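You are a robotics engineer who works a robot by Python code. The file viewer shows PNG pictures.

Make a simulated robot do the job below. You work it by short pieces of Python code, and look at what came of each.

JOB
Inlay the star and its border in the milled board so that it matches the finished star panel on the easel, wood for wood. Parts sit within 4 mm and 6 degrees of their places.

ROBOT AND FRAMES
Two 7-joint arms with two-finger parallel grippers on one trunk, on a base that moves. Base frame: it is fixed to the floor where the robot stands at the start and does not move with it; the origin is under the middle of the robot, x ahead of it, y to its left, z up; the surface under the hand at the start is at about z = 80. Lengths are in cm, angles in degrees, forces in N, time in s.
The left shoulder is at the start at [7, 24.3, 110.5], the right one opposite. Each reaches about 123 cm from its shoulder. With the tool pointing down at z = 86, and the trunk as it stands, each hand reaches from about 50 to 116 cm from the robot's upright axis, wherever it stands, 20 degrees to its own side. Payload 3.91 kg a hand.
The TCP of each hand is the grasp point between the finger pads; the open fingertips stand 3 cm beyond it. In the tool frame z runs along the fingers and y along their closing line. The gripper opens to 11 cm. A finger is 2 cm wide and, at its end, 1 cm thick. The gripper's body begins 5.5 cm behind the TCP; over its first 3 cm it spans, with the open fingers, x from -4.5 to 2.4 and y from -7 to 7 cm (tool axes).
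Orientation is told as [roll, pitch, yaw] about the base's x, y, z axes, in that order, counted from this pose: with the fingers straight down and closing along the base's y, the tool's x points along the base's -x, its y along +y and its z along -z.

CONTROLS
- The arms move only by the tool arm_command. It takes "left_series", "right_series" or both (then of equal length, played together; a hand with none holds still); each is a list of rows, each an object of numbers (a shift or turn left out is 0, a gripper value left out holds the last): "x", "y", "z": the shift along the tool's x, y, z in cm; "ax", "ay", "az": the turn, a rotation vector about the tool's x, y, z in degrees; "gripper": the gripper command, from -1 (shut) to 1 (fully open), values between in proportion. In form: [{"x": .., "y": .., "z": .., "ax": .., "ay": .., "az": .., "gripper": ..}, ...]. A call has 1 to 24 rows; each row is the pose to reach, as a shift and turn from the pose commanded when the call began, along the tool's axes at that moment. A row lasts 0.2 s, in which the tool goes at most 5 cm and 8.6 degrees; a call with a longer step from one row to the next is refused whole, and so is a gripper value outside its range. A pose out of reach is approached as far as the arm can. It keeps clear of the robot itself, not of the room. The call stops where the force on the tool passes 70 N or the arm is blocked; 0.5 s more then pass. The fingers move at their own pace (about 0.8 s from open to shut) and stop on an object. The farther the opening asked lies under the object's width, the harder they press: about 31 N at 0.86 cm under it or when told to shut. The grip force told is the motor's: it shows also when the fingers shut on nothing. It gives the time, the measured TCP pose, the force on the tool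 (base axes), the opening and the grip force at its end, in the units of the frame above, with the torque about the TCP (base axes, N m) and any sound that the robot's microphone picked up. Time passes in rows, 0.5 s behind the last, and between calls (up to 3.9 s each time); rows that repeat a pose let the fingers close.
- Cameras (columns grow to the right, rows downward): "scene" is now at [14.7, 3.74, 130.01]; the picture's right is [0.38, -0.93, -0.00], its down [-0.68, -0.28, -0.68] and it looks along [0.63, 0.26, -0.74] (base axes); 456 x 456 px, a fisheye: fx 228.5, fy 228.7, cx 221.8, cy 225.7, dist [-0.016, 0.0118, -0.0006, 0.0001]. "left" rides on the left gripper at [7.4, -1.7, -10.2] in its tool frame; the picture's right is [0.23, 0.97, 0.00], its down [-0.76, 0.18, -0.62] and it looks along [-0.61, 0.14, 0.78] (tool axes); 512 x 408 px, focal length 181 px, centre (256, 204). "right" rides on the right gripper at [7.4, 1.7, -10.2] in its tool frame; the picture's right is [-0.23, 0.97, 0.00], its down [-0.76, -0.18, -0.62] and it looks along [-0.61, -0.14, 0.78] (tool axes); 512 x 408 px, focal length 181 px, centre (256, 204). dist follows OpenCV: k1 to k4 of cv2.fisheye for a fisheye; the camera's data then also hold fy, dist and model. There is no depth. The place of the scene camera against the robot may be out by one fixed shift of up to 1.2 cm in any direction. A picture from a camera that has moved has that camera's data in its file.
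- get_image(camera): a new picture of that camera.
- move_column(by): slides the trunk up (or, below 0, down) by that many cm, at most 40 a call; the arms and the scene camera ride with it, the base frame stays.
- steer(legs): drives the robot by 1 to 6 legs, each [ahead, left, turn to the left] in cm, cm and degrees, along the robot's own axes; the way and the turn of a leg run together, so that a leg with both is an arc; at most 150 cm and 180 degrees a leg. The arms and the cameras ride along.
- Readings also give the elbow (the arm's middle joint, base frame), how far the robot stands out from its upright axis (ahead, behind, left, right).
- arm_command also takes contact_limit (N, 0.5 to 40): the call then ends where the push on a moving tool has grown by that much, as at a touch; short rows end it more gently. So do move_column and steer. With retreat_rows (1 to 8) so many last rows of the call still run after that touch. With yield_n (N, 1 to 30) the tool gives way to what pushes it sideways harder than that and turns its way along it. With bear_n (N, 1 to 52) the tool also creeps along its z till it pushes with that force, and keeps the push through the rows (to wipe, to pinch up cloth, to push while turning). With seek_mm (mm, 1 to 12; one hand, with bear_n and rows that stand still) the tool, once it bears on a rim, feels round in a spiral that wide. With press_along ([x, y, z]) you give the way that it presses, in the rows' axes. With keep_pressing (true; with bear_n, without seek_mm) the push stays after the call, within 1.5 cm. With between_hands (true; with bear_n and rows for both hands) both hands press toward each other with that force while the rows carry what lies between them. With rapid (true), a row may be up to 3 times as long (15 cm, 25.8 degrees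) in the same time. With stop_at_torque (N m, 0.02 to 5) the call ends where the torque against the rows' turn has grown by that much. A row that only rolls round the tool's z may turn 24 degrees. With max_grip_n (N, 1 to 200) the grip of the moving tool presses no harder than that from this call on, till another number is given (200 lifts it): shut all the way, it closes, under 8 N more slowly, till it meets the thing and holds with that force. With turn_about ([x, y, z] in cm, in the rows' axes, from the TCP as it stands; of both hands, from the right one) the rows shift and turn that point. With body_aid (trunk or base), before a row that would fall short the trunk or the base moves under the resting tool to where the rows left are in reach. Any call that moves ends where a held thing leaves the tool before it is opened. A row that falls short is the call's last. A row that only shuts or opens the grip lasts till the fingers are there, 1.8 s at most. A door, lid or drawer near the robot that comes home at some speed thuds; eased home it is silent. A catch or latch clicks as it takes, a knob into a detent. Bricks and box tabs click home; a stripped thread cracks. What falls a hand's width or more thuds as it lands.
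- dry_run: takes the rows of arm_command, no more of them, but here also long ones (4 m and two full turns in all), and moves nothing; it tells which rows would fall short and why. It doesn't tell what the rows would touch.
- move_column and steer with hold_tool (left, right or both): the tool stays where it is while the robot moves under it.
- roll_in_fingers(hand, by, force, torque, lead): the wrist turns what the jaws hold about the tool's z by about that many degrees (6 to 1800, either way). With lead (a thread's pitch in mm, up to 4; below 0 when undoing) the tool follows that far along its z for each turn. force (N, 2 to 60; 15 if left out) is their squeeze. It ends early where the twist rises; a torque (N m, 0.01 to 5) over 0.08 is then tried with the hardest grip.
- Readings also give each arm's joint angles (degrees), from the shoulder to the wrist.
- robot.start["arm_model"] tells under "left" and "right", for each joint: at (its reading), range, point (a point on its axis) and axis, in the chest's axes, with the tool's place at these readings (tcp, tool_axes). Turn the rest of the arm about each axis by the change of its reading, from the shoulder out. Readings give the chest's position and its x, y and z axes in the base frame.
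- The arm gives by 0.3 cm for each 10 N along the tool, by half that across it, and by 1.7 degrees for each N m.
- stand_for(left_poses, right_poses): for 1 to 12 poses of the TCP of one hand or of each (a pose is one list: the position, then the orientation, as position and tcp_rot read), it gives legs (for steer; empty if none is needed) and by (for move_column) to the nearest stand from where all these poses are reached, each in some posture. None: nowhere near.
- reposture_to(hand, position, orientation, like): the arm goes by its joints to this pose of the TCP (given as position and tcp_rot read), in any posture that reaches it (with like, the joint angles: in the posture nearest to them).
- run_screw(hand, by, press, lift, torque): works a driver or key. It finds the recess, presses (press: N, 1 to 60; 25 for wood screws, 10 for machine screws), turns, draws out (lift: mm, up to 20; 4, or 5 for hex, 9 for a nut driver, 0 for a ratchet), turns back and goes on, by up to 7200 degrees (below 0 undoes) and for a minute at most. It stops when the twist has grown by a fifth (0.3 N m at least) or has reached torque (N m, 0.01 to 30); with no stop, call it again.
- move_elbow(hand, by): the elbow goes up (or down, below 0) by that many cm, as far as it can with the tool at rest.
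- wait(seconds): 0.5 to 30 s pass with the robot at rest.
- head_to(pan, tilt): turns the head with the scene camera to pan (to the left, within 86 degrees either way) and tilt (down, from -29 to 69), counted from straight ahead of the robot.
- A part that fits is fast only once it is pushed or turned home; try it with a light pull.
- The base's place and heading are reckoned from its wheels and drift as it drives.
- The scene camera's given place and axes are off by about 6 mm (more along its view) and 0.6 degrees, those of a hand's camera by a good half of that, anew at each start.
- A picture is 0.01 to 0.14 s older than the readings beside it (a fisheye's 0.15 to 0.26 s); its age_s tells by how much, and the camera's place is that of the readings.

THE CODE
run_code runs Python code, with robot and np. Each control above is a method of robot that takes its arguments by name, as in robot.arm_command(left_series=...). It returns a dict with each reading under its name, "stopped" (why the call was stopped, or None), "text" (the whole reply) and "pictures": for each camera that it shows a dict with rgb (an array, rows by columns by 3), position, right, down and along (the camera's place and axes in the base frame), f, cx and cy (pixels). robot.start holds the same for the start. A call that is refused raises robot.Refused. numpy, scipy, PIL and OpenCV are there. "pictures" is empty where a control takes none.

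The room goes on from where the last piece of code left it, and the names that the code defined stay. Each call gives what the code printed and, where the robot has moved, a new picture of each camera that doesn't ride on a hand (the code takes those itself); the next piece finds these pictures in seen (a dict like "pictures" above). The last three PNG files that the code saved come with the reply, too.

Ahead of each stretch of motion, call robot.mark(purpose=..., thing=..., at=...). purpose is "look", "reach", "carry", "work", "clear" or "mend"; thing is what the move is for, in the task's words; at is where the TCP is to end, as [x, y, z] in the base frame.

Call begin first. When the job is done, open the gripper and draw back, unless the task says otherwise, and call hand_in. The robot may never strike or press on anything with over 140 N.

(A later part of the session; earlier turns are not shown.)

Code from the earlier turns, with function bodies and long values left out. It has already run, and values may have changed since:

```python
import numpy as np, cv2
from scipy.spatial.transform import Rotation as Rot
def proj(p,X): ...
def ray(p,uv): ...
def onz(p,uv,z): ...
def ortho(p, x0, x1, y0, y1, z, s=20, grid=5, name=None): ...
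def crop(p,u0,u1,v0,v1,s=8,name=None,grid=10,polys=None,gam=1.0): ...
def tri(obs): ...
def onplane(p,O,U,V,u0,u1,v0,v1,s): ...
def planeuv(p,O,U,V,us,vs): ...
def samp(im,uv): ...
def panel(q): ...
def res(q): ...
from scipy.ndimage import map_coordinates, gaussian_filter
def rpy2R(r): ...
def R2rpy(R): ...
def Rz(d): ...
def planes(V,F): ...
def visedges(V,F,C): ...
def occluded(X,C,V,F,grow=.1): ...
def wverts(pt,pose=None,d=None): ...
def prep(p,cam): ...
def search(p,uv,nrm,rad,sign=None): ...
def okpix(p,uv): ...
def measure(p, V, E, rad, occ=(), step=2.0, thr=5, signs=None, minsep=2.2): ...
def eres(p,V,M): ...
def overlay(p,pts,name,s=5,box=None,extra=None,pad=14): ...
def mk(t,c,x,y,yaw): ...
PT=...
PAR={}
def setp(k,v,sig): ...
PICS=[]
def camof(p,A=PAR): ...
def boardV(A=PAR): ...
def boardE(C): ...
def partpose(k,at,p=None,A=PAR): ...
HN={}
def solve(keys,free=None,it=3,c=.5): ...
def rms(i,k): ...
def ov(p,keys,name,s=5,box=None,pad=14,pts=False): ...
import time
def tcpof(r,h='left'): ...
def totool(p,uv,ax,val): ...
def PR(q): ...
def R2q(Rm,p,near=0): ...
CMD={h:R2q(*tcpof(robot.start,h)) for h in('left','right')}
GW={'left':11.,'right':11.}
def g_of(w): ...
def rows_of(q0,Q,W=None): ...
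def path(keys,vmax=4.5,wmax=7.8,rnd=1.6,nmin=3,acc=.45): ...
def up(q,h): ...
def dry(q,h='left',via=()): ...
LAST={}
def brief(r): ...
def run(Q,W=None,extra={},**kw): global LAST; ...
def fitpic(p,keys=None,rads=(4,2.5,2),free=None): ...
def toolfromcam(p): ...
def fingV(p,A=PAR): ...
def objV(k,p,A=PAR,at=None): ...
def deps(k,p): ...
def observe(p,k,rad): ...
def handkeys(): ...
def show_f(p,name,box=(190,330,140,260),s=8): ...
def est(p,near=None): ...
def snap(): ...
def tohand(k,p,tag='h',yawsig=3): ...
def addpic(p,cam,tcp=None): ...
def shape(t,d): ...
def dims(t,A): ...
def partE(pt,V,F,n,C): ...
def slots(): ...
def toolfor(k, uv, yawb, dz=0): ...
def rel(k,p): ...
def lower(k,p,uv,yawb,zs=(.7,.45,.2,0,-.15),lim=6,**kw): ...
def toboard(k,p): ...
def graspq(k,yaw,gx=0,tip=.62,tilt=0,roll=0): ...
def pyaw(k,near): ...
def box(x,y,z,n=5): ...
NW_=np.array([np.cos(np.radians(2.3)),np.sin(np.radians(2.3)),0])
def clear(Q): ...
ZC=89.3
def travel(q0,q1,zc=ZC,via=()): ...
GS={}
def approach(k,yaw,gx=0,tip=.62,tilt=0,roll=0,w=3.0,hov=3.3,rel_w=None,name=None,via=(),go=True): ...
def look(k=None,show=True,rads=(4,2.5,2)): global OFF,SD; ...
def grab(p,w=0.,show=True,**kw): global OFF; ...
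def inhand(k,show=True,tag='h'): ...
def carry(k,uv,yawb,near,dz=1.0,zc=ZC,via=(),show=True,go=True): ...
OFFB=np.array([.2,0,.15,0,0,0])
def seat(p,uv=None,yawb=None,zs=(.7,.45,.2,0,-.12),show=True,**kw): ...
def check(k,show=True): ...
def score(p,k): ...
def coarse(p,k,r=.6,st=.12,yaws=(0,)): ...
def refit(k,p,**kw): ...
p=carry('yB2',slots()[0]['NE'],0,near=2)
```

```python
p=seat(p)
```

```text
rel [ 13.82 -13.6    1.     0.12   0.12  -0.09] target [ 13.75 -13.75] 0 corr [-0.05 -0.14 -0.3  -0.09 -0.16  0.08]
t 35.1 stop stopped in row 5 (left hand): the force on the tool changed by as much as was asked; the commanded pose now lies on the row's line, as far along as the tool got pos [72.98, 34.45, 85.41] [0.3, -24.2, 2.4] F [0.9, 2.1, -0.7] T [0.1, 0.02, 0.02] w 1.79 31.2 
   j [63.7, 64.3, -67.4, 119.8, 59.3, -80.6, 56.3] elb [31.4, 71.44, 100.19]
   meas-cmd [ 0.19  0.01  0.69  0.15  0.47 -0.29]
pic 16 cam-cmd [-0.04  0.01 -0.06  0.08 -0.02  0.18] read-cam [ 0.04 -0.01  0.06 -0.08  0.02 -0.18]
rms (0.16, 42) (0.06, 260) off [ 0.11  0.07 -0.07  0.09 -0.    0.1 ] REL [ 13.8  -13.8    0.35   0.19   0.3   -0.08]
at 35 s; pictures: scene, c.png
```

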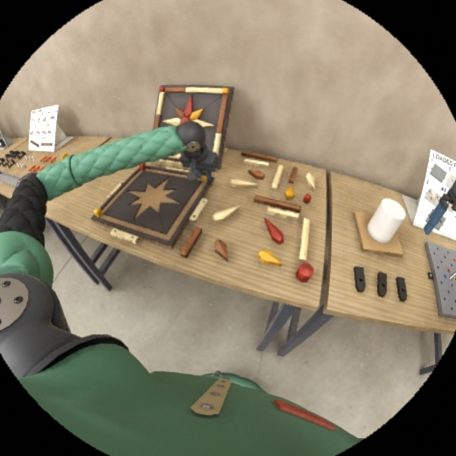

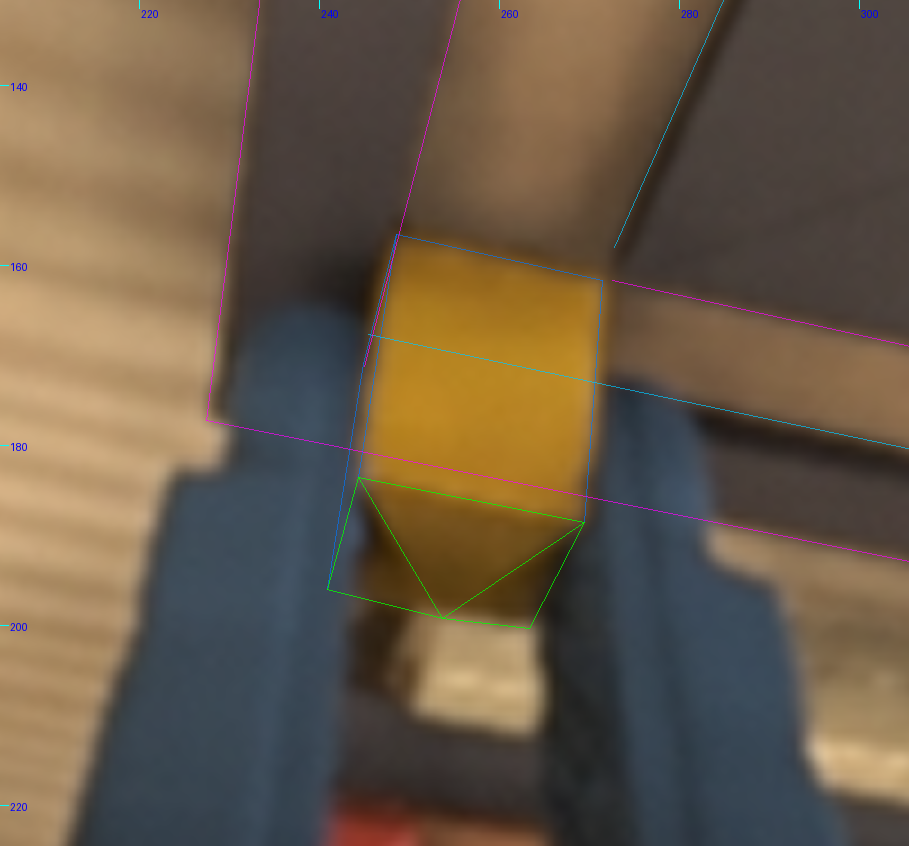

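```python
robot.mark(purpose='work',thing='yellow corner block',at=(est(p)[:3]-[0,0,.35]).tolist())
p=seat(p,uv=(13.73,-13.72),zs=(.36,.25,.1,-.1),lim=8)
```

```text
rel [ 13.8  -13.8    0.35   0.19   0.3   -0.08] target [ 13.73 -13.72] 0 corr [-0.07  0.1   0.01 -0.12 -0.36  0.06]
t 36.4 stop None pos [72.77, 34.44, 85.15] [-0.4, -23.9, 2.3] F [1.1, -0.3, 3.5] T [0.03, -0.03, 0.05] w 1.79 31.4 
   j [63.2, 64.7, -67.3, 119.7, 59.8, -79.6, 55.7] elb [31.23, 71.69, 100.18]
   meas-cmd [-0.14 -0.11  0.19 -0.13 -0.41  0.21]
pic 17 cam-cmd [-0.02  0.09  0.09 -0.15 -0.51  0.17] read-cam [-0.12 -0.2   0.1   0.02  0.09  0.04]
rms (0.26, 43) (0.07, 255) off [ 0.03  0.06  0.03 -0.18 -0.47  0.22] REL [ 13.65 -13.75   0.    -0.35  -0.33   0.14]
at 36 s; pictures: scene, c.png
```

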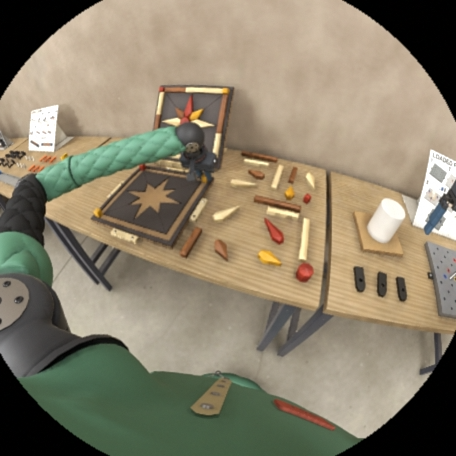

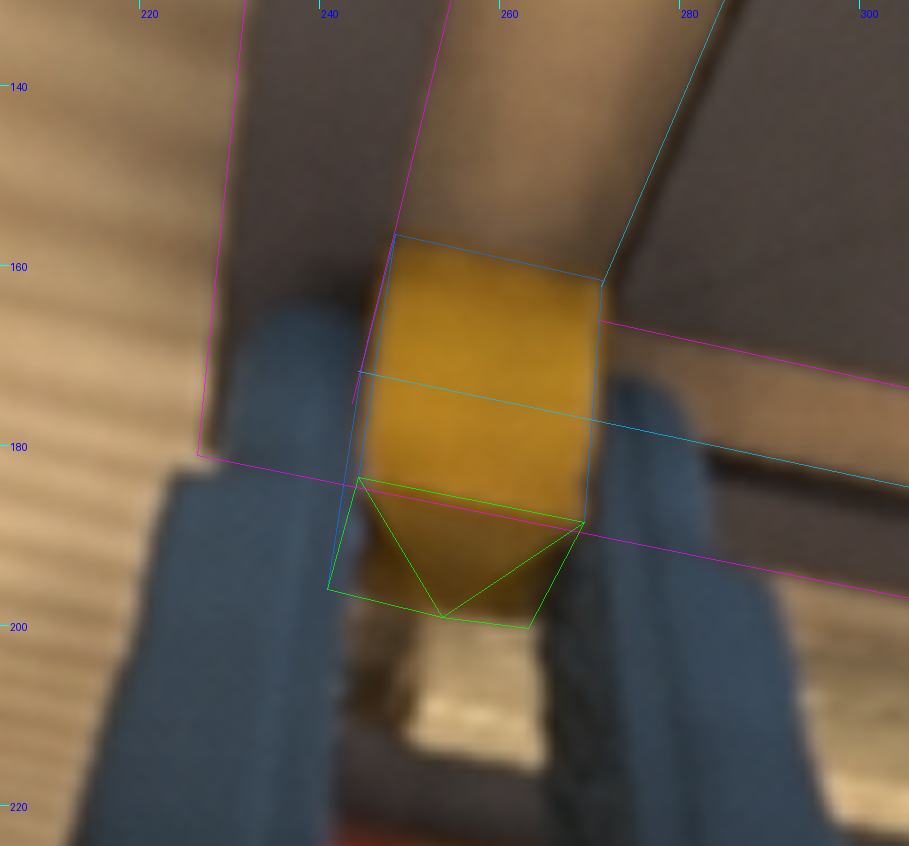

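```python
def nudge(du,dv,dz=0,dyaw=0,**kw):
    q=CMD['left'].copy();q[:3]+=Rz(PAR['board'][3])@[du,dv,dz];q[3]+=dyaw;return run([q],**kw)
nudge(.15,0,.05)
p=check('yB2',show=False);toboard('yB2',p);OFF=np.array([.18,.03,.2,0,0,0])
print(PAR['rB2@t'])
approach('rB2',-30,tip=.8,rel_w=2.9,name='red corner block',hov=3.6,w=3.0)
p=look('rB2');refit('rB2',p,r=.3,st=.1,yaws=(-4,0,4));ov(p,['rB2'],'b.png',s=10,pad=30);
```

```text
t 37.1 stop None pos [72.91, 34.43, 85.03] [-0.4, -23.7, 2.3] F [-0.5, 0.4, 2.2] T [0.0, 0.02, 0.03] w 1.79 31.6 
   j [63.3, 64.4, -67.2, 119.4, 60.0, -79.8, 55.5] elb [31.23, 71.85, 100.2]
   meas-cmd [-0.15 -0.12  0.02 -0.13 -0.42  0.41]
pic 18 cam-cmd [-0.    0.05  0.13 -0.18 -0.48  0.4 ] read-cam [-0.15 -0.18 -0.11  0.05  0.06  0.01]
rms (0.2, 44) (0.06, 254) off [ 0.03  0.09 -0.01 -0.17 -0.46  0.36] REL [ 13.79 -13.72   0.01  -0.34  -0.33   0.28]
[77.99 -0.93 61.43]
rows 13 clear (5.5, 17.56) (27.71, 17.38) g [ 77.99  -0.93  83.6  -28.57   0.    -0.  ]
t 40.9 stop None pos [77.62, -1.05, 87.29] [-0.3, 0.1, -28.5] F [0.3, -0.1, 0.3] T [-0.02, 0.0, -0.01] w 3.0 0.0 
   j [74.6, 25.2, -73.6, 97.6, 77.0, -100.7, 40.7] elb [55.71, 44.13, 98.19]
   meas-cmd [-0.19 -0.09  0.29  0.07 -0.22  0.23]
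pic 19 cam-cmd [-0.02  0.17  0.18  0.13 -0.15  0.06] read-cam [-0.17 -0.26  0.11 -0.06 -0.07  0.17]
{'bL1': (0.52, 224), 'bL2': (0.09, 171), 'cL1': (0.21, 168), 'cL2': (0.18, 44), 'cS1': (0.18, 89), 'cS2': (0.2, 97), 'bS2': (0.16, 65), 'rB2': (0.18, 45), 'cR2': (0.24, 43), 'cR3': (0.16, 22), 'bR2': (0.18, 102), 'yR1': (0.18, 87)}
off [-0.    0.17  0.28  0.02 -0.25  0.14] sd [0.05 0.04 0.04 0.05 0.06 0.04]
rB2@t [77.94 -0.94 62.09] [0.06 0.05 1.35]
coarse rB2 [0. 0. 0.] 5.39
rB2@t [77.94 -0.94 62.04] [0.02 0.02 1.32] (0.18, 45)
at 41 s; pictures: scene, a.png, b.png
```

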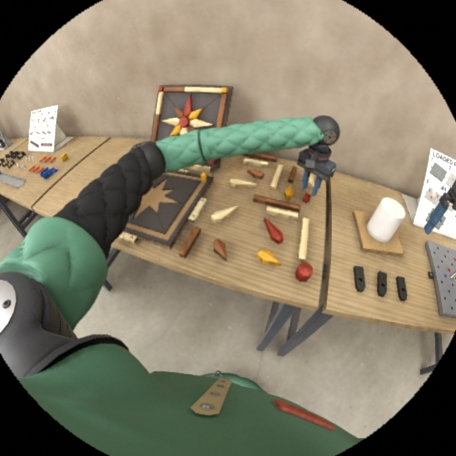

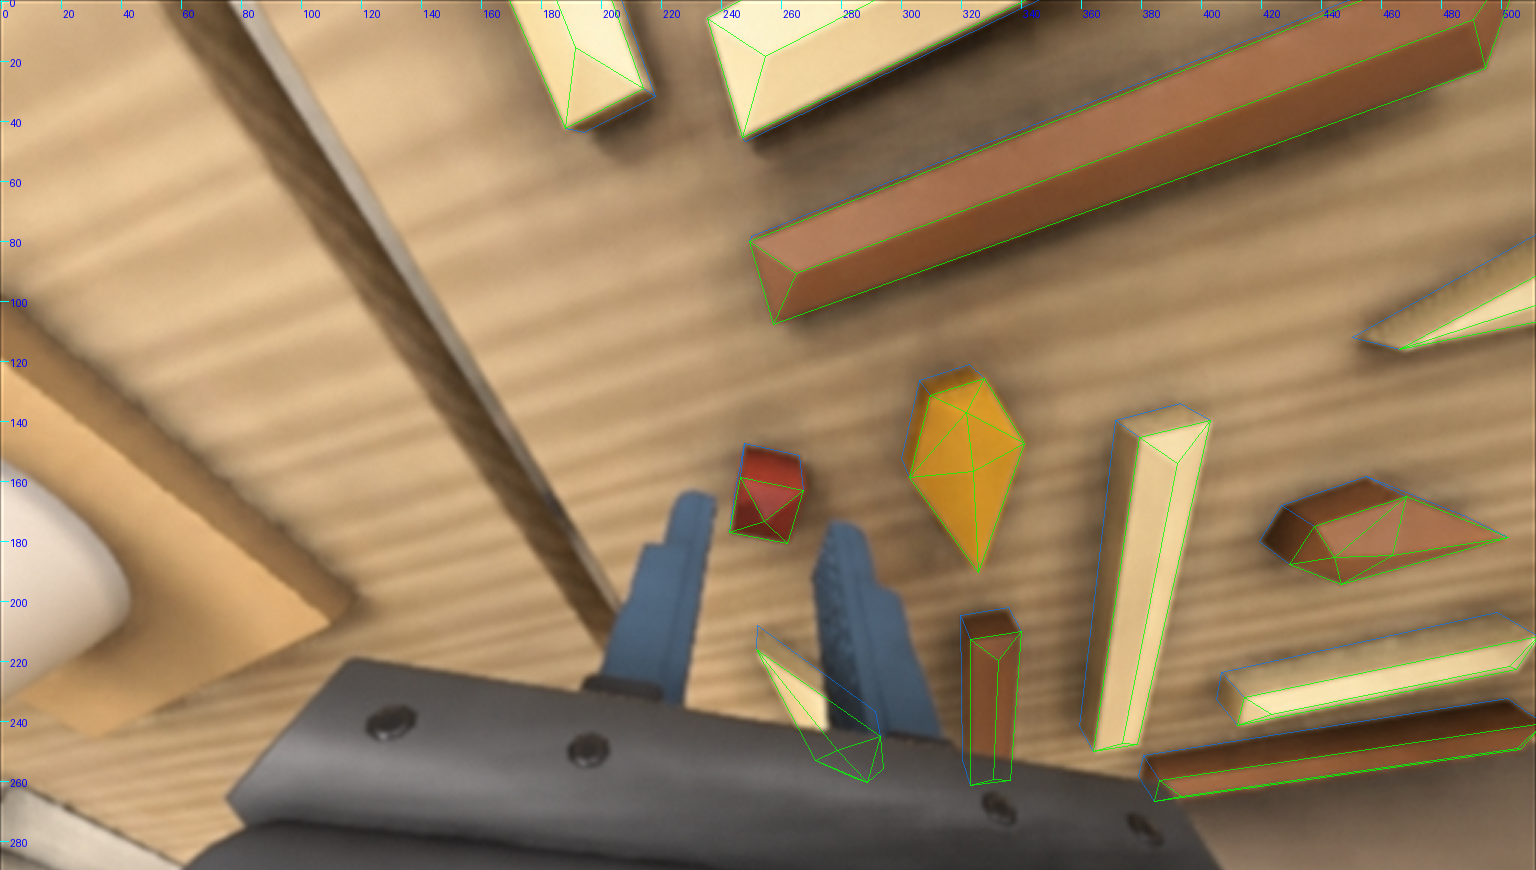

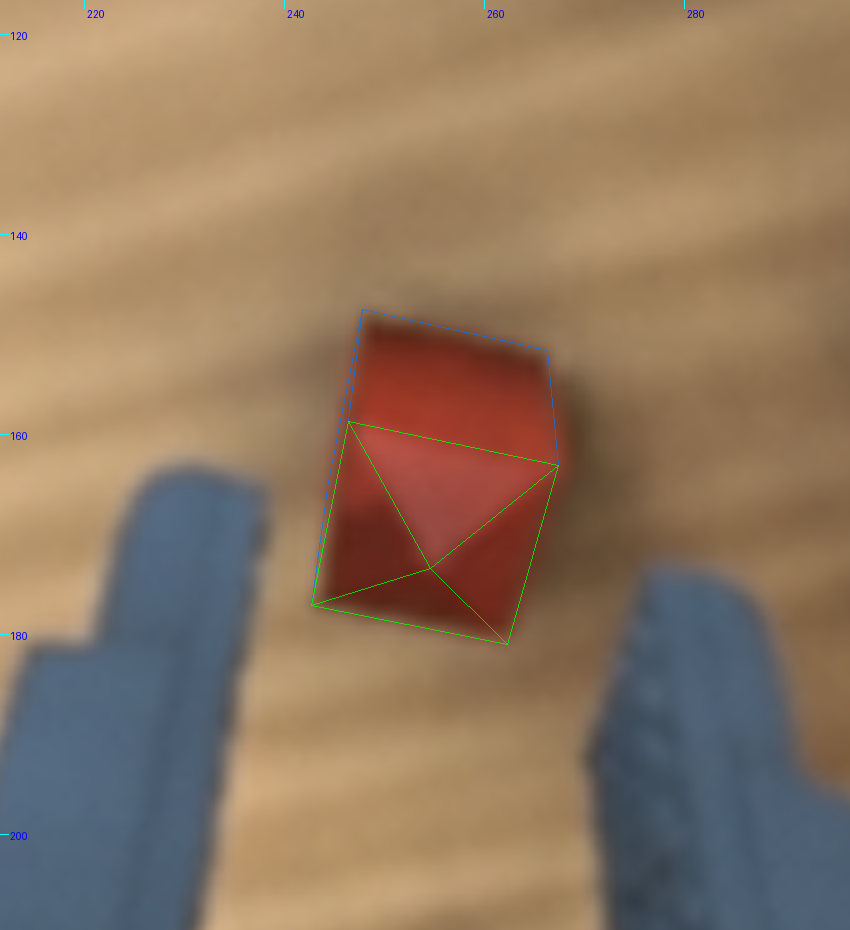

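```python
def ycc(im): return cv2.cvtColor(im,cv2.COLOR_RGB2YCrCb).astype(np.float32)
def gm(a_,s=1.):
    a_=gaussian_filter(a_,s);return np.hypot(*np.gradient(a_))
from scipy.ndimage import shift as ndshift
for i in(3,9,13,19):
    Y=ycc(PICS[i]['rgb']);gy=gm(Y[...,0])[5:230,5:-5];out=[]
    for c in(1,2):
        gc=gm(Y[...,c],.8);best=[]
        for dy in np.arange(-1.25,1.3,.25):
            for dx in np.arange(-1.25,1.3,.25): best.append(((ndshift(gc,(dy,dx),order=3)[5:230,5:-5]*gy).sum(),dx,dy))
        out.append(max(best)[1:])
    print(i,out)
im=PICS[19]['rgb'];Y=ycc(im);print(Y[168,238:272,0]);print(Y[168,238:272,1]);print(Y[168,238:272,2])
print(Y[142:186,255,0]);print(Y[142:186,255,1])
```

```text
3 [(np.float64(0.0), np.float64(-0.25)), (np.float64(0.0), np.float64(0.0))]
9 [(np.float64(0.0), np.float64(0.0)), (np.float64(0.0), np.float64(0.0))]
13 [(np.float64(0.25), np.float64(-0.25)), (np.float64(0.25), np.float64(0.0))]
19 [(np.float64(0.0), np.float64(-0.25)), (np.float64(0.0), np.float64(-0.25))]
[107. 121. 128. 128. 129. 126. 109.  79.  63.  62.  62.  60.  59.  69.  84.  94.  96.  96.  95.  94.  94.  95.  93.  83.  74.  68.  67.  67.  68.
  70.  73.  76.  81.  84.]
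[132. 139. 143. 144. 144. 147. 151. 156. 161. 163. 163. 162. 163. 164. 166. 167. 168. 168. 169. 170. 170. 171. 171. 172. 172. 171. 169. 163. 155.
 147. 142. 141. 142. 142.]
[125. 116. 109. 108. 107. 108. 109. 109. 111. 111. 111. 111. 111. 111. 111. 110. 110. 110. 110. 110. 109. 108. 108. 108. 107. 107. 108. 109. 111.
 113. 113. 113. 113. 112.]
[135. 136. 133. 127. 121. 113. 107.  91.  69.  61.  65.  70.  72.  78.  82.  85.  88.  88.  90.  97. 103. 105. 103.  99.  99.  97.  96.  96.  97.
  95.  88.  77.  61.  54.  52.  52.  56.  83. 116. 130. 131. 129. 127. 125.]
[145. 145. 144. 144. 143. 144. 144. 147. 154. 160. 165. 169. 172. 174. 176. 179. 180. 181. 181. 179. 177. 176. 174. 172. 171. 170. 168. 168. 167.
 167. 167. 165. 164. 161. 159. 156. 153. 149. 147. 145. 145. 145. 145. 145.]
at 41 s; pictures: none, as the robot has not moved
```

```python
_prep0=prep
def prep(p,cam):
    _prep0(p,cam); Y=ycc(p['rgb'])*np.array([1.6,.8,.8],np.float32); p['sm']=gaussian_filter(Y,(.5,.5,0)); return p
for pp in PICS: prep(pp,pp['cam'])
def rebundle(rads=(2,)):
    global SD
    for rad in rads:
        for pp in PICS:
            if pp['cam']=='scene': continue
            for k in list(PT)+['board']:
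                if pp['cam']=='right' and k=='board': continue
                observe(pp,k,rad)
        SD=solve(handkeys(),it=3)
    for k in ['cam_left','fing','zt','board','bdim','dS','dB','dR','dC']: print(k,PAR[k].round(3).tolist(),SD.get(k))
t0=time.time();rebundle((2,1.6));print(time.time()-t0)
np.set_printoptions(precision=3)
for k in PAR:
    if '@b' in k or '@h' in k: print(k,PAR[k])
for i in(7,8,11,12,15,16,17,18): k=[k for k,v in PICS[i]['state'].items() if v=='h'][0];print(i,k,rel(k,PICS[i]))
np.set_printoptions(precision=2)
```

```text
cam_left [0.079, -0.073, -0.141, -0.073, -0.226, -0.125] [0.01 0.05 0.06 0.04 0.05 0.04]
fing [0.943, 0.02, 2.707] [0.02 0.02 0.11]
zt [80.109] [0.07]
board [59.58, 47.806, 81.767, 2.347] [0.04 0.04 0.07 0.06]
bdim [0.396, 16.181, 14.734, 12.788, 11.722, 8.684, 4.543, 22.452] [0.02 0.02 0.02 0.02 0.07 0.05 0.02 0.16]
dS [15.476, 9.921, 1.911, 1.496, 0.448, 0.916] [0.03 0.02 0.   0.01 0.01 0.03]
dB [1.898, 2.579, 0.598] [0.01 0.02 0.03]
dR [2.287, 0.753, 1.712, 7.504, 4.351, 1.497, 0.786, 0.917, 0.048, -1.819] [0.01 0.01 0.   0.02 0.02 0.01 0.01 0.24 0.13 0.02]
dC [2.05, 2.6, 0.6] None
32.28880548477173
yB1@h [ 0.088  0.001  3.475 -0.134 -0.064  0.024]
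yB1@b [-13.759  13.713   0.135]
rB1@h [ 0.743  0.012  3.627 -0.01   0.344  0.02 ]
rB1@b [13.817 13.884 -0.215]
yB2@h [ 0.681  0.024  3.655 -0.267  0.181  0.178]
yB2@b [ 13.786 -13.719  -0.338]
7 yB1 [-13.935  13.494   0.978   0.169  -0.004   0.096]
8 yB1 [-13.762  13.713   0.07    0.135   0.072   0.135]
11 rB1 [13.627 13.734  1.211  0.299 -0.063  0.084]
12 rB1 [13.793 13.751  0.029 -0.205  0.354  0.351]
15 yB2 [ 13.821 -13.591   1.014   0.126   0.272  -0.091]
16 yB2 [ 13.804 -13.788   0.363   0.194   0.454  -0.091]
17 yB2 [ 13.65  -13.743   0.017  -0.341  -0.18    0.132]
18 yB2 [ 13.79  -13.71    0.019  -0.328  -0.169   0.264]
at 41 s; pictures: none, as the robot has not moved
```

```python
def run(Q,W=None,extra={},**kw):
    global LAST
    Q=[np.array(q,float) for q in Q]; q0=CMD['left'].copy()
    r=robot.arm_command(left_series=rows_of(q0,Q,W),**extra,**kw); LAST=r
    if r['stopped']:
        m=R2q(*tcpof(r),near=Q[-1][3])-OFF; K=np.array([q0]+Q); u=np.linspace(0,len(K)-1,400); D=np.stack([np.interp(u,np.arange(len(K)),K[:,i]) for i in range(6)],1)
        CMD['left']=D[(((D-m)*[1,1,1,.3,.3,.3])**2).sum(1).argmin()]
    else: CMD['left']=Q[-1].copy()
    if W is not None and W[-1] is not None: GW['left']=W[-1]
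    brief(r); return r
def toolfor(k,uv,yawb,dz=0,dip=(0,0)):
    # dip: degrees by which the part's underside slopes down towards board +u, +v
    b=PAR['board'];key=f'{k}@{PT[k]["at"]}';v=PAR[key];Rh=Rot.from_rotvec(v[3:6],degrees=True).as_matrix()@HN[key]
    Rw=Rz(b[3])@Rot.from_rotvec([-dip[1],dip[0],0],degrees=True).as_matrix()@Rz(yawb);tw=b[:3]+Rz(b[3])@np.array([uv[0],uv[1],-PAR['bdim'][0]+dz]);Rt=Rw@Rh.T
    return Rt,tw-Rt@v[:3]
def carry(k,uv,yawb,near,dz=1.0,dip=(0,0),zc=ZC,via=(),show=True,go=True):
    q=R2q(*toolfor(k,uv,yawb,dz,dip),near=near); GS.update(uv=uv,yawb=yawb); q0=CMD['left']
    Q=list(travel(q0,q-OFFB,zc=zc,via=via)); print('rows',len(Q),'clear',clear(Q),clear([up(q,-dz)]),'q',q)
    d=robot.dry_run(left_series=rows_of(q0,Q[:24]))['text']
    if d!='every row is in reach' or not go or min(clear(Q))<.3: print('NOT MOVED',d); return
    robot.mark(purpose='carry',thing=GS['name'],at=up(q,-dz)[:3].tolist())
    for i in range(0,len(Q),24):
        if run(Q[i:i+24])['stopped']: return
    p=look(k,show=show); print('rel',rel(k,p),'target',np.round(uv,2),yawb); return p
def insert(p,steps,lim=12,show=True,**kw):
    # steps: (u,v,z,yaw,dip_u,dip_v) of the part in the board frame
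    global OFF
    k=GS['k'];e=est(p);OFF=e-p['cmd'];Q=[R2q(*toolfor(k,s[:2],s[3],s[2],s[4:6]),near=e[3])-OFF for s in steps]
    print('first row',Q[0]-p['cmd']);run(Q,contact_limit=lim,**kw);return check(k,show)
OFFB=np.array([.05,.12,.15,0,-.2,.15])
p=look('rB2',show=False)
p=grab(p)
c=slots()[0]['SE'][0];print(c)
p=carry('rB2',(c+.15,c+.15),90,near=2,dz=1.0,dip=(-4,-4))
ov(p,['rB2','board'],'b.png',s=10,box=(205,315,125,225));
```

```text
pic 20 cam-cmd [-0.02  0.17  0.18  0.13 -0.15  0.06] read-cam [-0.17 -0.26  0.11 -0.06 -0.07  0.17]
{'bL1': (0.51, 225), 'bL2': (0.1, 171), 'cL1': (0.27, 167), 'cL2': (0.21, 40), 'cS1': (0.21, 87), 'cS2': (0.21, 97), 'bS2': (0.15, 65), 'rB2': (0.21, 46), 'cR2': (0.22, 43), 'cR3': (0.16, 20), 'bR2': (0.2, 101), 'yR1': (0.16, 89)}
off [-0.01  0.16  0.27  0.04 -0.22  0.13] sd [0.04 0.04 0.04 0.05 0.06 0.04]
rB2@t [77.92 -0.94 62.37] [0.05 0.04 1.16]
corr [ 0.13 -0.14 -3.65  0.9   0.22 -0.13] clear (27.74, 17.48)
t 42.5 stop None pos [77.7, -1.13, 83.65] [-0.2, 0.2, -28.0] F [0.2, 0.3, -0.3] T [0.0, 0.02, -0.01] w 1.79 31.2 
   j [72.5, 25.0, -74.7, 96.9, 74.9, -98.9, 40.5] elb [55.53, 43.83, 96.22]
pic 21 cam-cmd [-0.04  0.14  0.3  -0.27 -0.38  0.34] read-cam [-0.2  -0.17  0.01 -0.06  0.07  0.06]
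in hand from table pose [-0.06  0.    3.53] yaw off -0.4279547024034862
rB2@h [-0.1  -0.    3.55 -0.01  0.16 -0.03] [0.05 0.03 0.06 0.51 0.54 0.39] (0.22, 42)
-13.761250021978787
rows 15 clear (21.2, 17.49) (31.21, 50.38) q [46.19 33.41 85.89  2.3   3.88 -3.81]
NOT MOVED left hand would fall short: row 13, 14, 15 (row 13: joint 4 at its end (1 is at the shoulder); short by 0.7 cm and 0.0 degrees; the last pose is in reach with the trunk moved by 5.0 cm; with body_aid the robot looks for a place from which the rows are in reach)
Traceback (most recent call last):
  File "code35", line 36, in <module>
    ov(p,['rB2','board'],'b.png',s=10,box=(205,315,125,225));
    ~~^^^^^^^^^^^^^^^^^^^^^^^^^^^^^^^^^^^^^^^^^^^^^^^^^^^^^^
  File "code9", line 111, in ov
    q=camof(p);polys=[];al=[]
  File "code9", line 24, in camof
    c=A['cam_'+p['cam']]+A[f'pic{p["id"]}']; M=np.stack([p['right'],p['down'],p['along']],1)
               ~^^^^^^^
TypeError: 'NoneType' object is not subscriptable
at 43 s; pictures: scene, b.png
```

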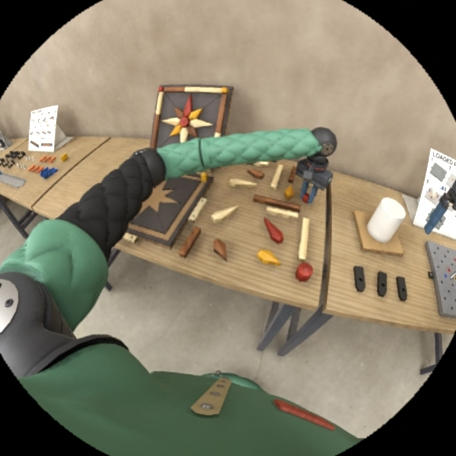

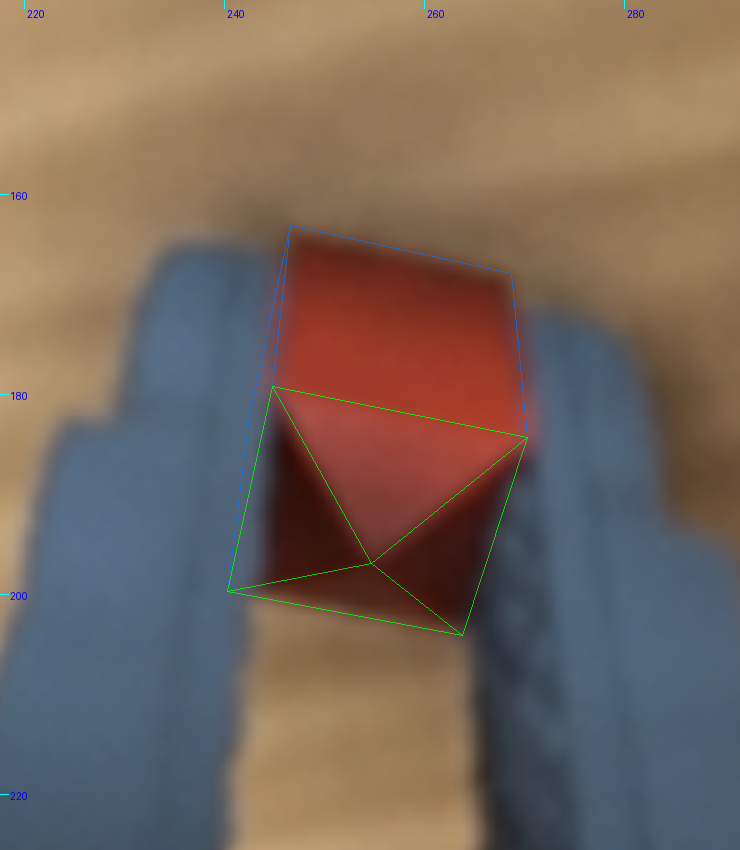

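```python
robot.mark(purpose='carry',thing='red corner block',at=[46.2,33.4,84.9])
r=robot.move_column(by=10);LAST=r;brief(r);print(r['chest position'])
dzc=r['left_position'][2]-83.65;print(dzc)
CMD['left'][2]+=10;CMD['right'][2]+=10
def travel(q0,q1,zc=ZC,via=()):
    z=max(zc,q1[2]); return path([q0]+([np.r_[q0[:2],z,q0[3:]]] if q0[2]<z else [])+[np.array(v,float) for v in via]+[np.r_[q1[:2],z,q1[3:]],q1],rnd=1.3)
p=carry('rB2',(c+.15,c+.15),90,near=2,dz=1.2,dip=(-4,-4))
ov(p,['rB2','board'],'b.png',s=10,box=(205,315,125,225));
```

```text
t 44.3 stop None pos [77.89, -1.16, 93.51] [-0.2, 0.2, -28.0] F [-0.2, -0.6, 0.6] T [-0.02, 0.01, 0.02] w 1.79 30.3 
   j [72.3, 25.1, -74.9, 96.8, 74.7, -98.6, 40.4] elb [55.38, 44.0, 106.26]
[1.1, -0.3, 120.81]
9.86
rows 14 clear (22.04, 18.52) (31.21, 50.38) q [46.19 33.41 86.09  2.3   3.88 -3.81]
t 48.2 stop None pos [46.13, 33.19, 86.12] [3.4, -3.9, 1.9] F [-0.3, 0.1, 0.2] T [-0.01, 0.0, 0.0] w 1.79 31.2 
   j [51.9, 75.8, -73.1, 142.0, 63.3, -86.3, 68.3] elb [21.05, 75.83, 111.12]
pic 22 cam-cmd [ 0.06 -0.09  0.17 -0.24 -0.52  0.15] read-cam [-0.07 -0.01  0.01 -0.04 -0.03  0.03]
{'bL1': (0.09, 34), 'cS1': (0.45, 46), 'bS1': (0.13, 152), 'rB2': (0.2, 51), 'yB1': (0.13, 35), 'rR': (0.13, 67), 'bR1': (0.14, 191), 'board': (0.08, 244)}
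off [ 0.17  0.04  0.2  -0.26 -0.48  0.15] sd [0.04 0.04 0.03 0.07 0.06 0.04]
rB2@h [-0.1   0.01  3.54  0.01  0.32 -0.04] [0.06 0.03 0.05 0.49 0.51 0.39]
rel [-13.47 -13.7    1.24  89.75   3.7   -3.84] target [-13.61 -13.61] 90
at 48 s; pictures: scene, a.png, b.png
```

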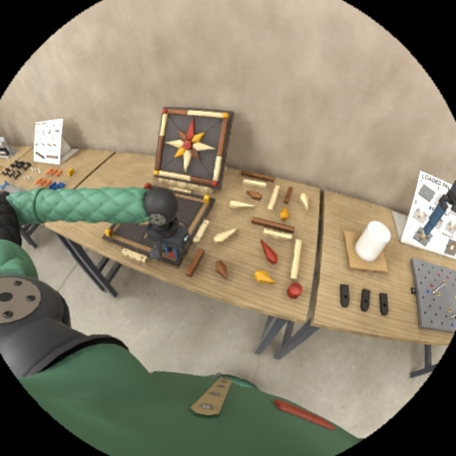

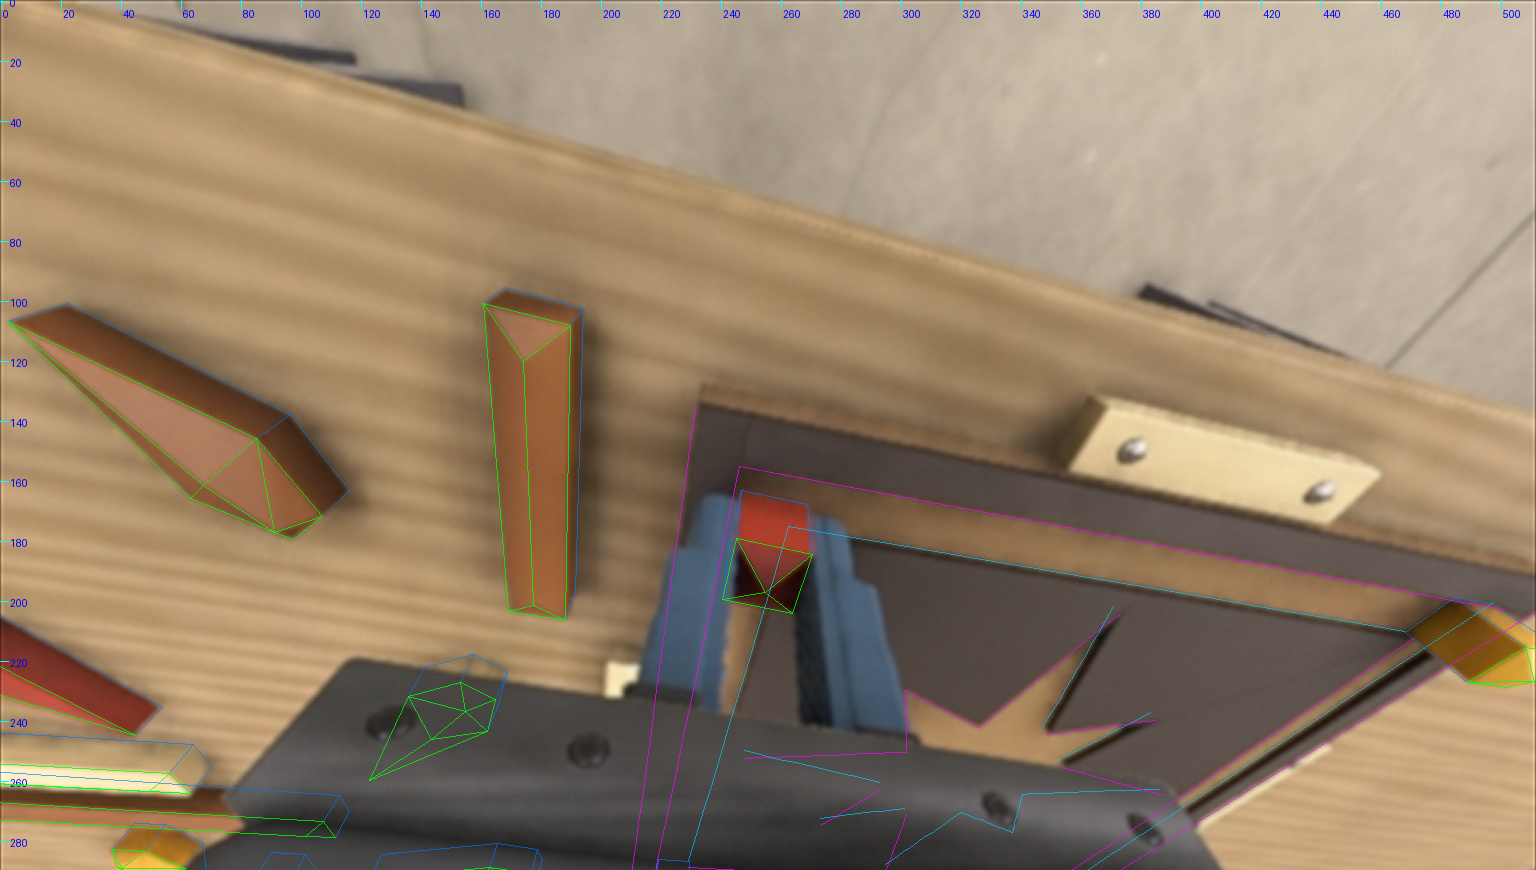

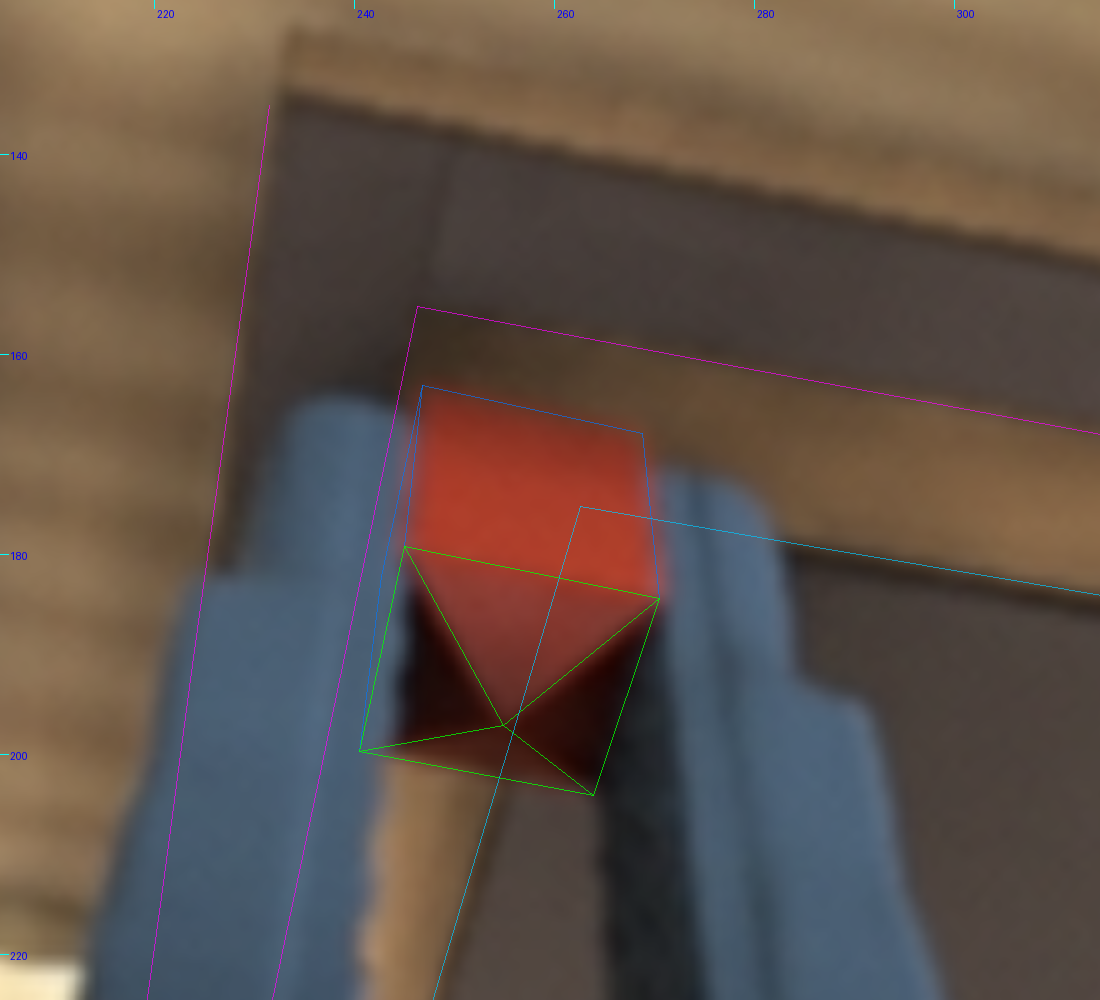

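```python
c=-13.76
p=insert(p,[(c+.14,c+.14,.7,90,-4,-4),(c+.12,c+.12,.36,90,-4,-4),(c-.08,c-.07,.33,90,-4,-4),(c-.08,c-.07,.15,90,-2,-2),(c-.07,c-.05,0,90,0,0),(c-.05,c-.03,-.1,90,0,0)])
```

```text
first row [-0.16  0.05 -0.54  0.25  0.31 -0.15]
t 49.8 stop None pos [45.99, 33.37, 84.89] [-0.2, 0.0, 2.3] F [5.6, 0.0, 3.1] T [0.03, -0.18, -0.03] w 1.79 30.4 
   j [52.1, 76.7, -74.4, 139.9, 67.8, -82.4, 65.9] elb [20.16, 76.24, 112.07]
pic 23 cam-cmd [ 0.19  0.1   0.32 -0.19 -0.38  0.1 ] read-cam [-0.24 -0.16 -0.05 -0.07 -0.05  0.16]
rms (0.23, 38) (0.08, 203) off [ 0.19  0.07  0.24 -0.18 -0.49  0.25] REL [-13.8  -13.76  -0.06  90.08  -0.01   0.1 ]
at 50 s; pictures: scene, c.png
```

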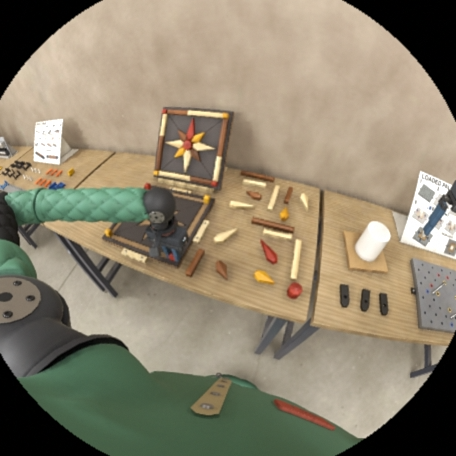

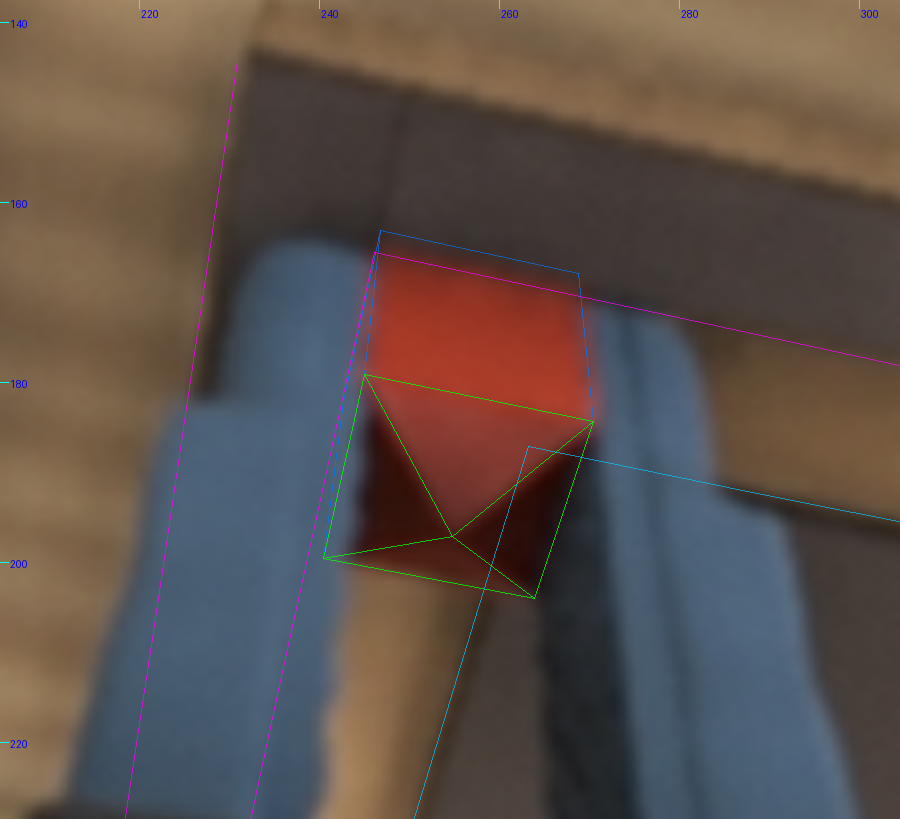

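```python
toboard('rB2',p);OFF=np.array([.12,.08,.2,0,-.3,.1])
def target(k):
    p=look(k); 
    if coarse(p,k,r=.36,st=.12,yaws=(0,))>.13: refit(k,p,r=.12,st=.12,yaws=(-2,0,2)); ov(p,list(PT)+['board'],'a.png',s=3,box=(0,512,0,290))
    return p
approach('bS1',0,tip=.65,rel_w=2.9,name='short brown border strip',hov=2.8,w=2.9)
p=target('bS1')
```

```text
rows 6 clear (29.69, 48.52) (28.9, 48.39) g [47.89 26.86 83.47  0.36  0.    0.  ]
t 52.8 stop None pos [47.58, 26.85, 86.39] [-0.1, 0.3, 0.2] F [0.2, 0.1, 0.0] T [0.02, -0.03, 0.04] w 2.86 0.1 
   j [53.7, 67.2, -72.8, 139.7, 68.6, -89.4, 70.7] elb [26.88, 72.64, 107.21]
pic 24 cam-cmd [-0.05  0.15  0.28 -0.11 -0.23  0.31] read-cam [-0.14 -0.07  0.04 -0.05 -0.17  0.09]
{'cL2': (0.21, 26), 'cS1': (1.17, 6), 'bS1': (0.19, 146), 'rB2': (0.14, 57), 'rR': (0.15, 81), 'bR1': (0.12, 155), 'yR2': (0.48, 51), 'board': (0.08, 260)}
off [ 0.02  0.15  0.24 -0.19 -0.33  0.34] sd [0.03 0.03 0.03 0.06 0.04 0.04]
bS1@t [47.87 26.86  0.32] [0.04 0.03 0.11]
coarse bS1 [0. 0. 0.] 4.09
at 53 s; pictures: scene, a.png
```

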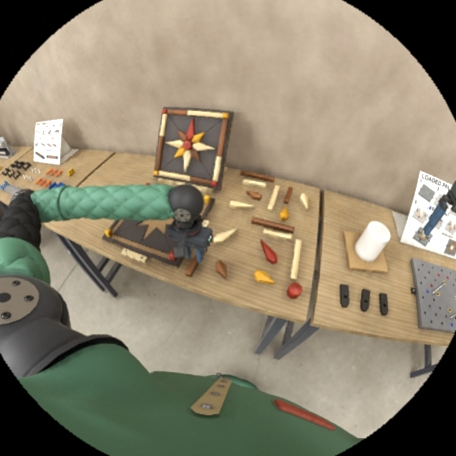

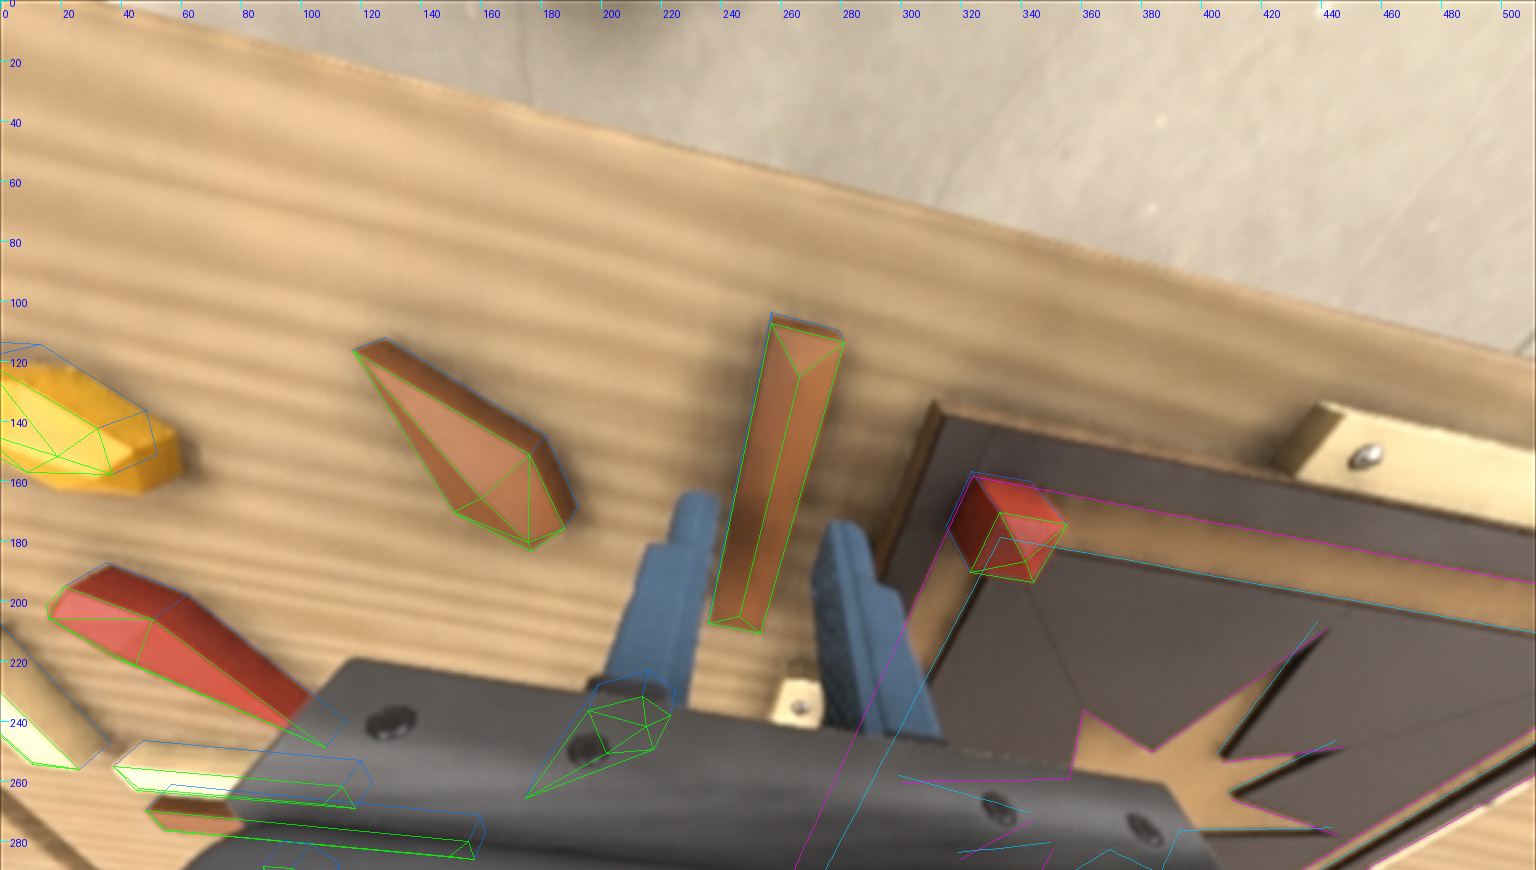

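```python
refit('yR2',p,r=1.2,st=.2,yaws=(-8,-4,0,4,8))
print(PAR['rB2@b'],PAR['yB1@b'],PAR['rB1@b'],PAR['yB2@b'])
p=grab(p)
OFFB=np.array([.12,.08,.2,0,-.3,.15])
c=13.76
p=carry('bS1',(-c-.12,-7.85+.8),-90,near=-88,dz=1.1,dip=(5,0))
```

```text
coarse yR2 [ 0.4  0.6 -4. ] 5.11
yR2@t [  50.52    6.42 -103.52] [0.02 0.02 1.02] (0.29, 99)
[-13.81 -13.7   90.66] [-13.72  13.82   1.31] [13.82 13.87 -0.21] [ 13.79 -13.72  -0.34]
corr [ 0.08 -0.07 -2.83  0.14  0.03 -0.24] clear (28.92, 48.4)
t 54.3 stop None pos [47.61, 26.74, 83.57] [0.3, -0.1, 0.3] F [-0.4, -0.1, 0.6] T [0.01, 0.01, 0.01] w 1.82 31.4 
   j [52.5, 66.6, -75.3, 138.5, 65.0, -87.5, 70.8] elb [26.96, 72.63, 106.61]
pic 25 cam-cmd [-0.03  0.06  0.18 -0.17 -0.1   0.19] read-cam [-0.21 -0.03  0.15 -0.03  0.07  0.05]
in hand from table pose [-0.05  0.05  3.33] yaw off -0.10055930697738957
bS1@h [-0.07 -0.01  3.38  0.09 -0.11 -0.05] [0.03 0.02 0.05 0.56 0.41 0.21] (0.22, 110)
rows 16 clear (28.7, 46.13) (28.84, 47.64) q [ 46.25  40.28  85.86 -87.7   -0.28   4.7 ]
t 58.5 stop None pos [45.99, 40.2, 85.73] [-5.0, -0.2, -87.5] F [-0.2, -0.1, -0.4] T [0.01, 0.02, -0.02] w 1.82 31.1 
   j [52.3, 83.4, -73.1, 136.1, 76.0, -81.3, -34.5] elb [15.52, 77.64, 115.68]
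pic 26 cam-cmd [ 0.04  0.08  0.07  0.1  -0.53  0.24] read-cam [-0.18 -0.09 -0.    0.09  0.09  0.19]
{'bS1': (0.18, 131), 'yB2': (0.25, 48), 'board': (0.08, 319)}
off [ 0.12  0.18  0.03  0.07 -0.5   0.29] sd [0.04 0.04 0.04 0.07 0.07 0.06]
bS1@h [-0.05 -0.03  3.33 -0.15 -0.07 -0.08] [0.04 0.02 0.05 0.52 0.39 0.15]
rel [-13.87  -6.93   0.96 -89.91  -0.15   4.91] target [-13.88  -7.05] -90
at 59 s; pictures: scene, b.png, a.png
```

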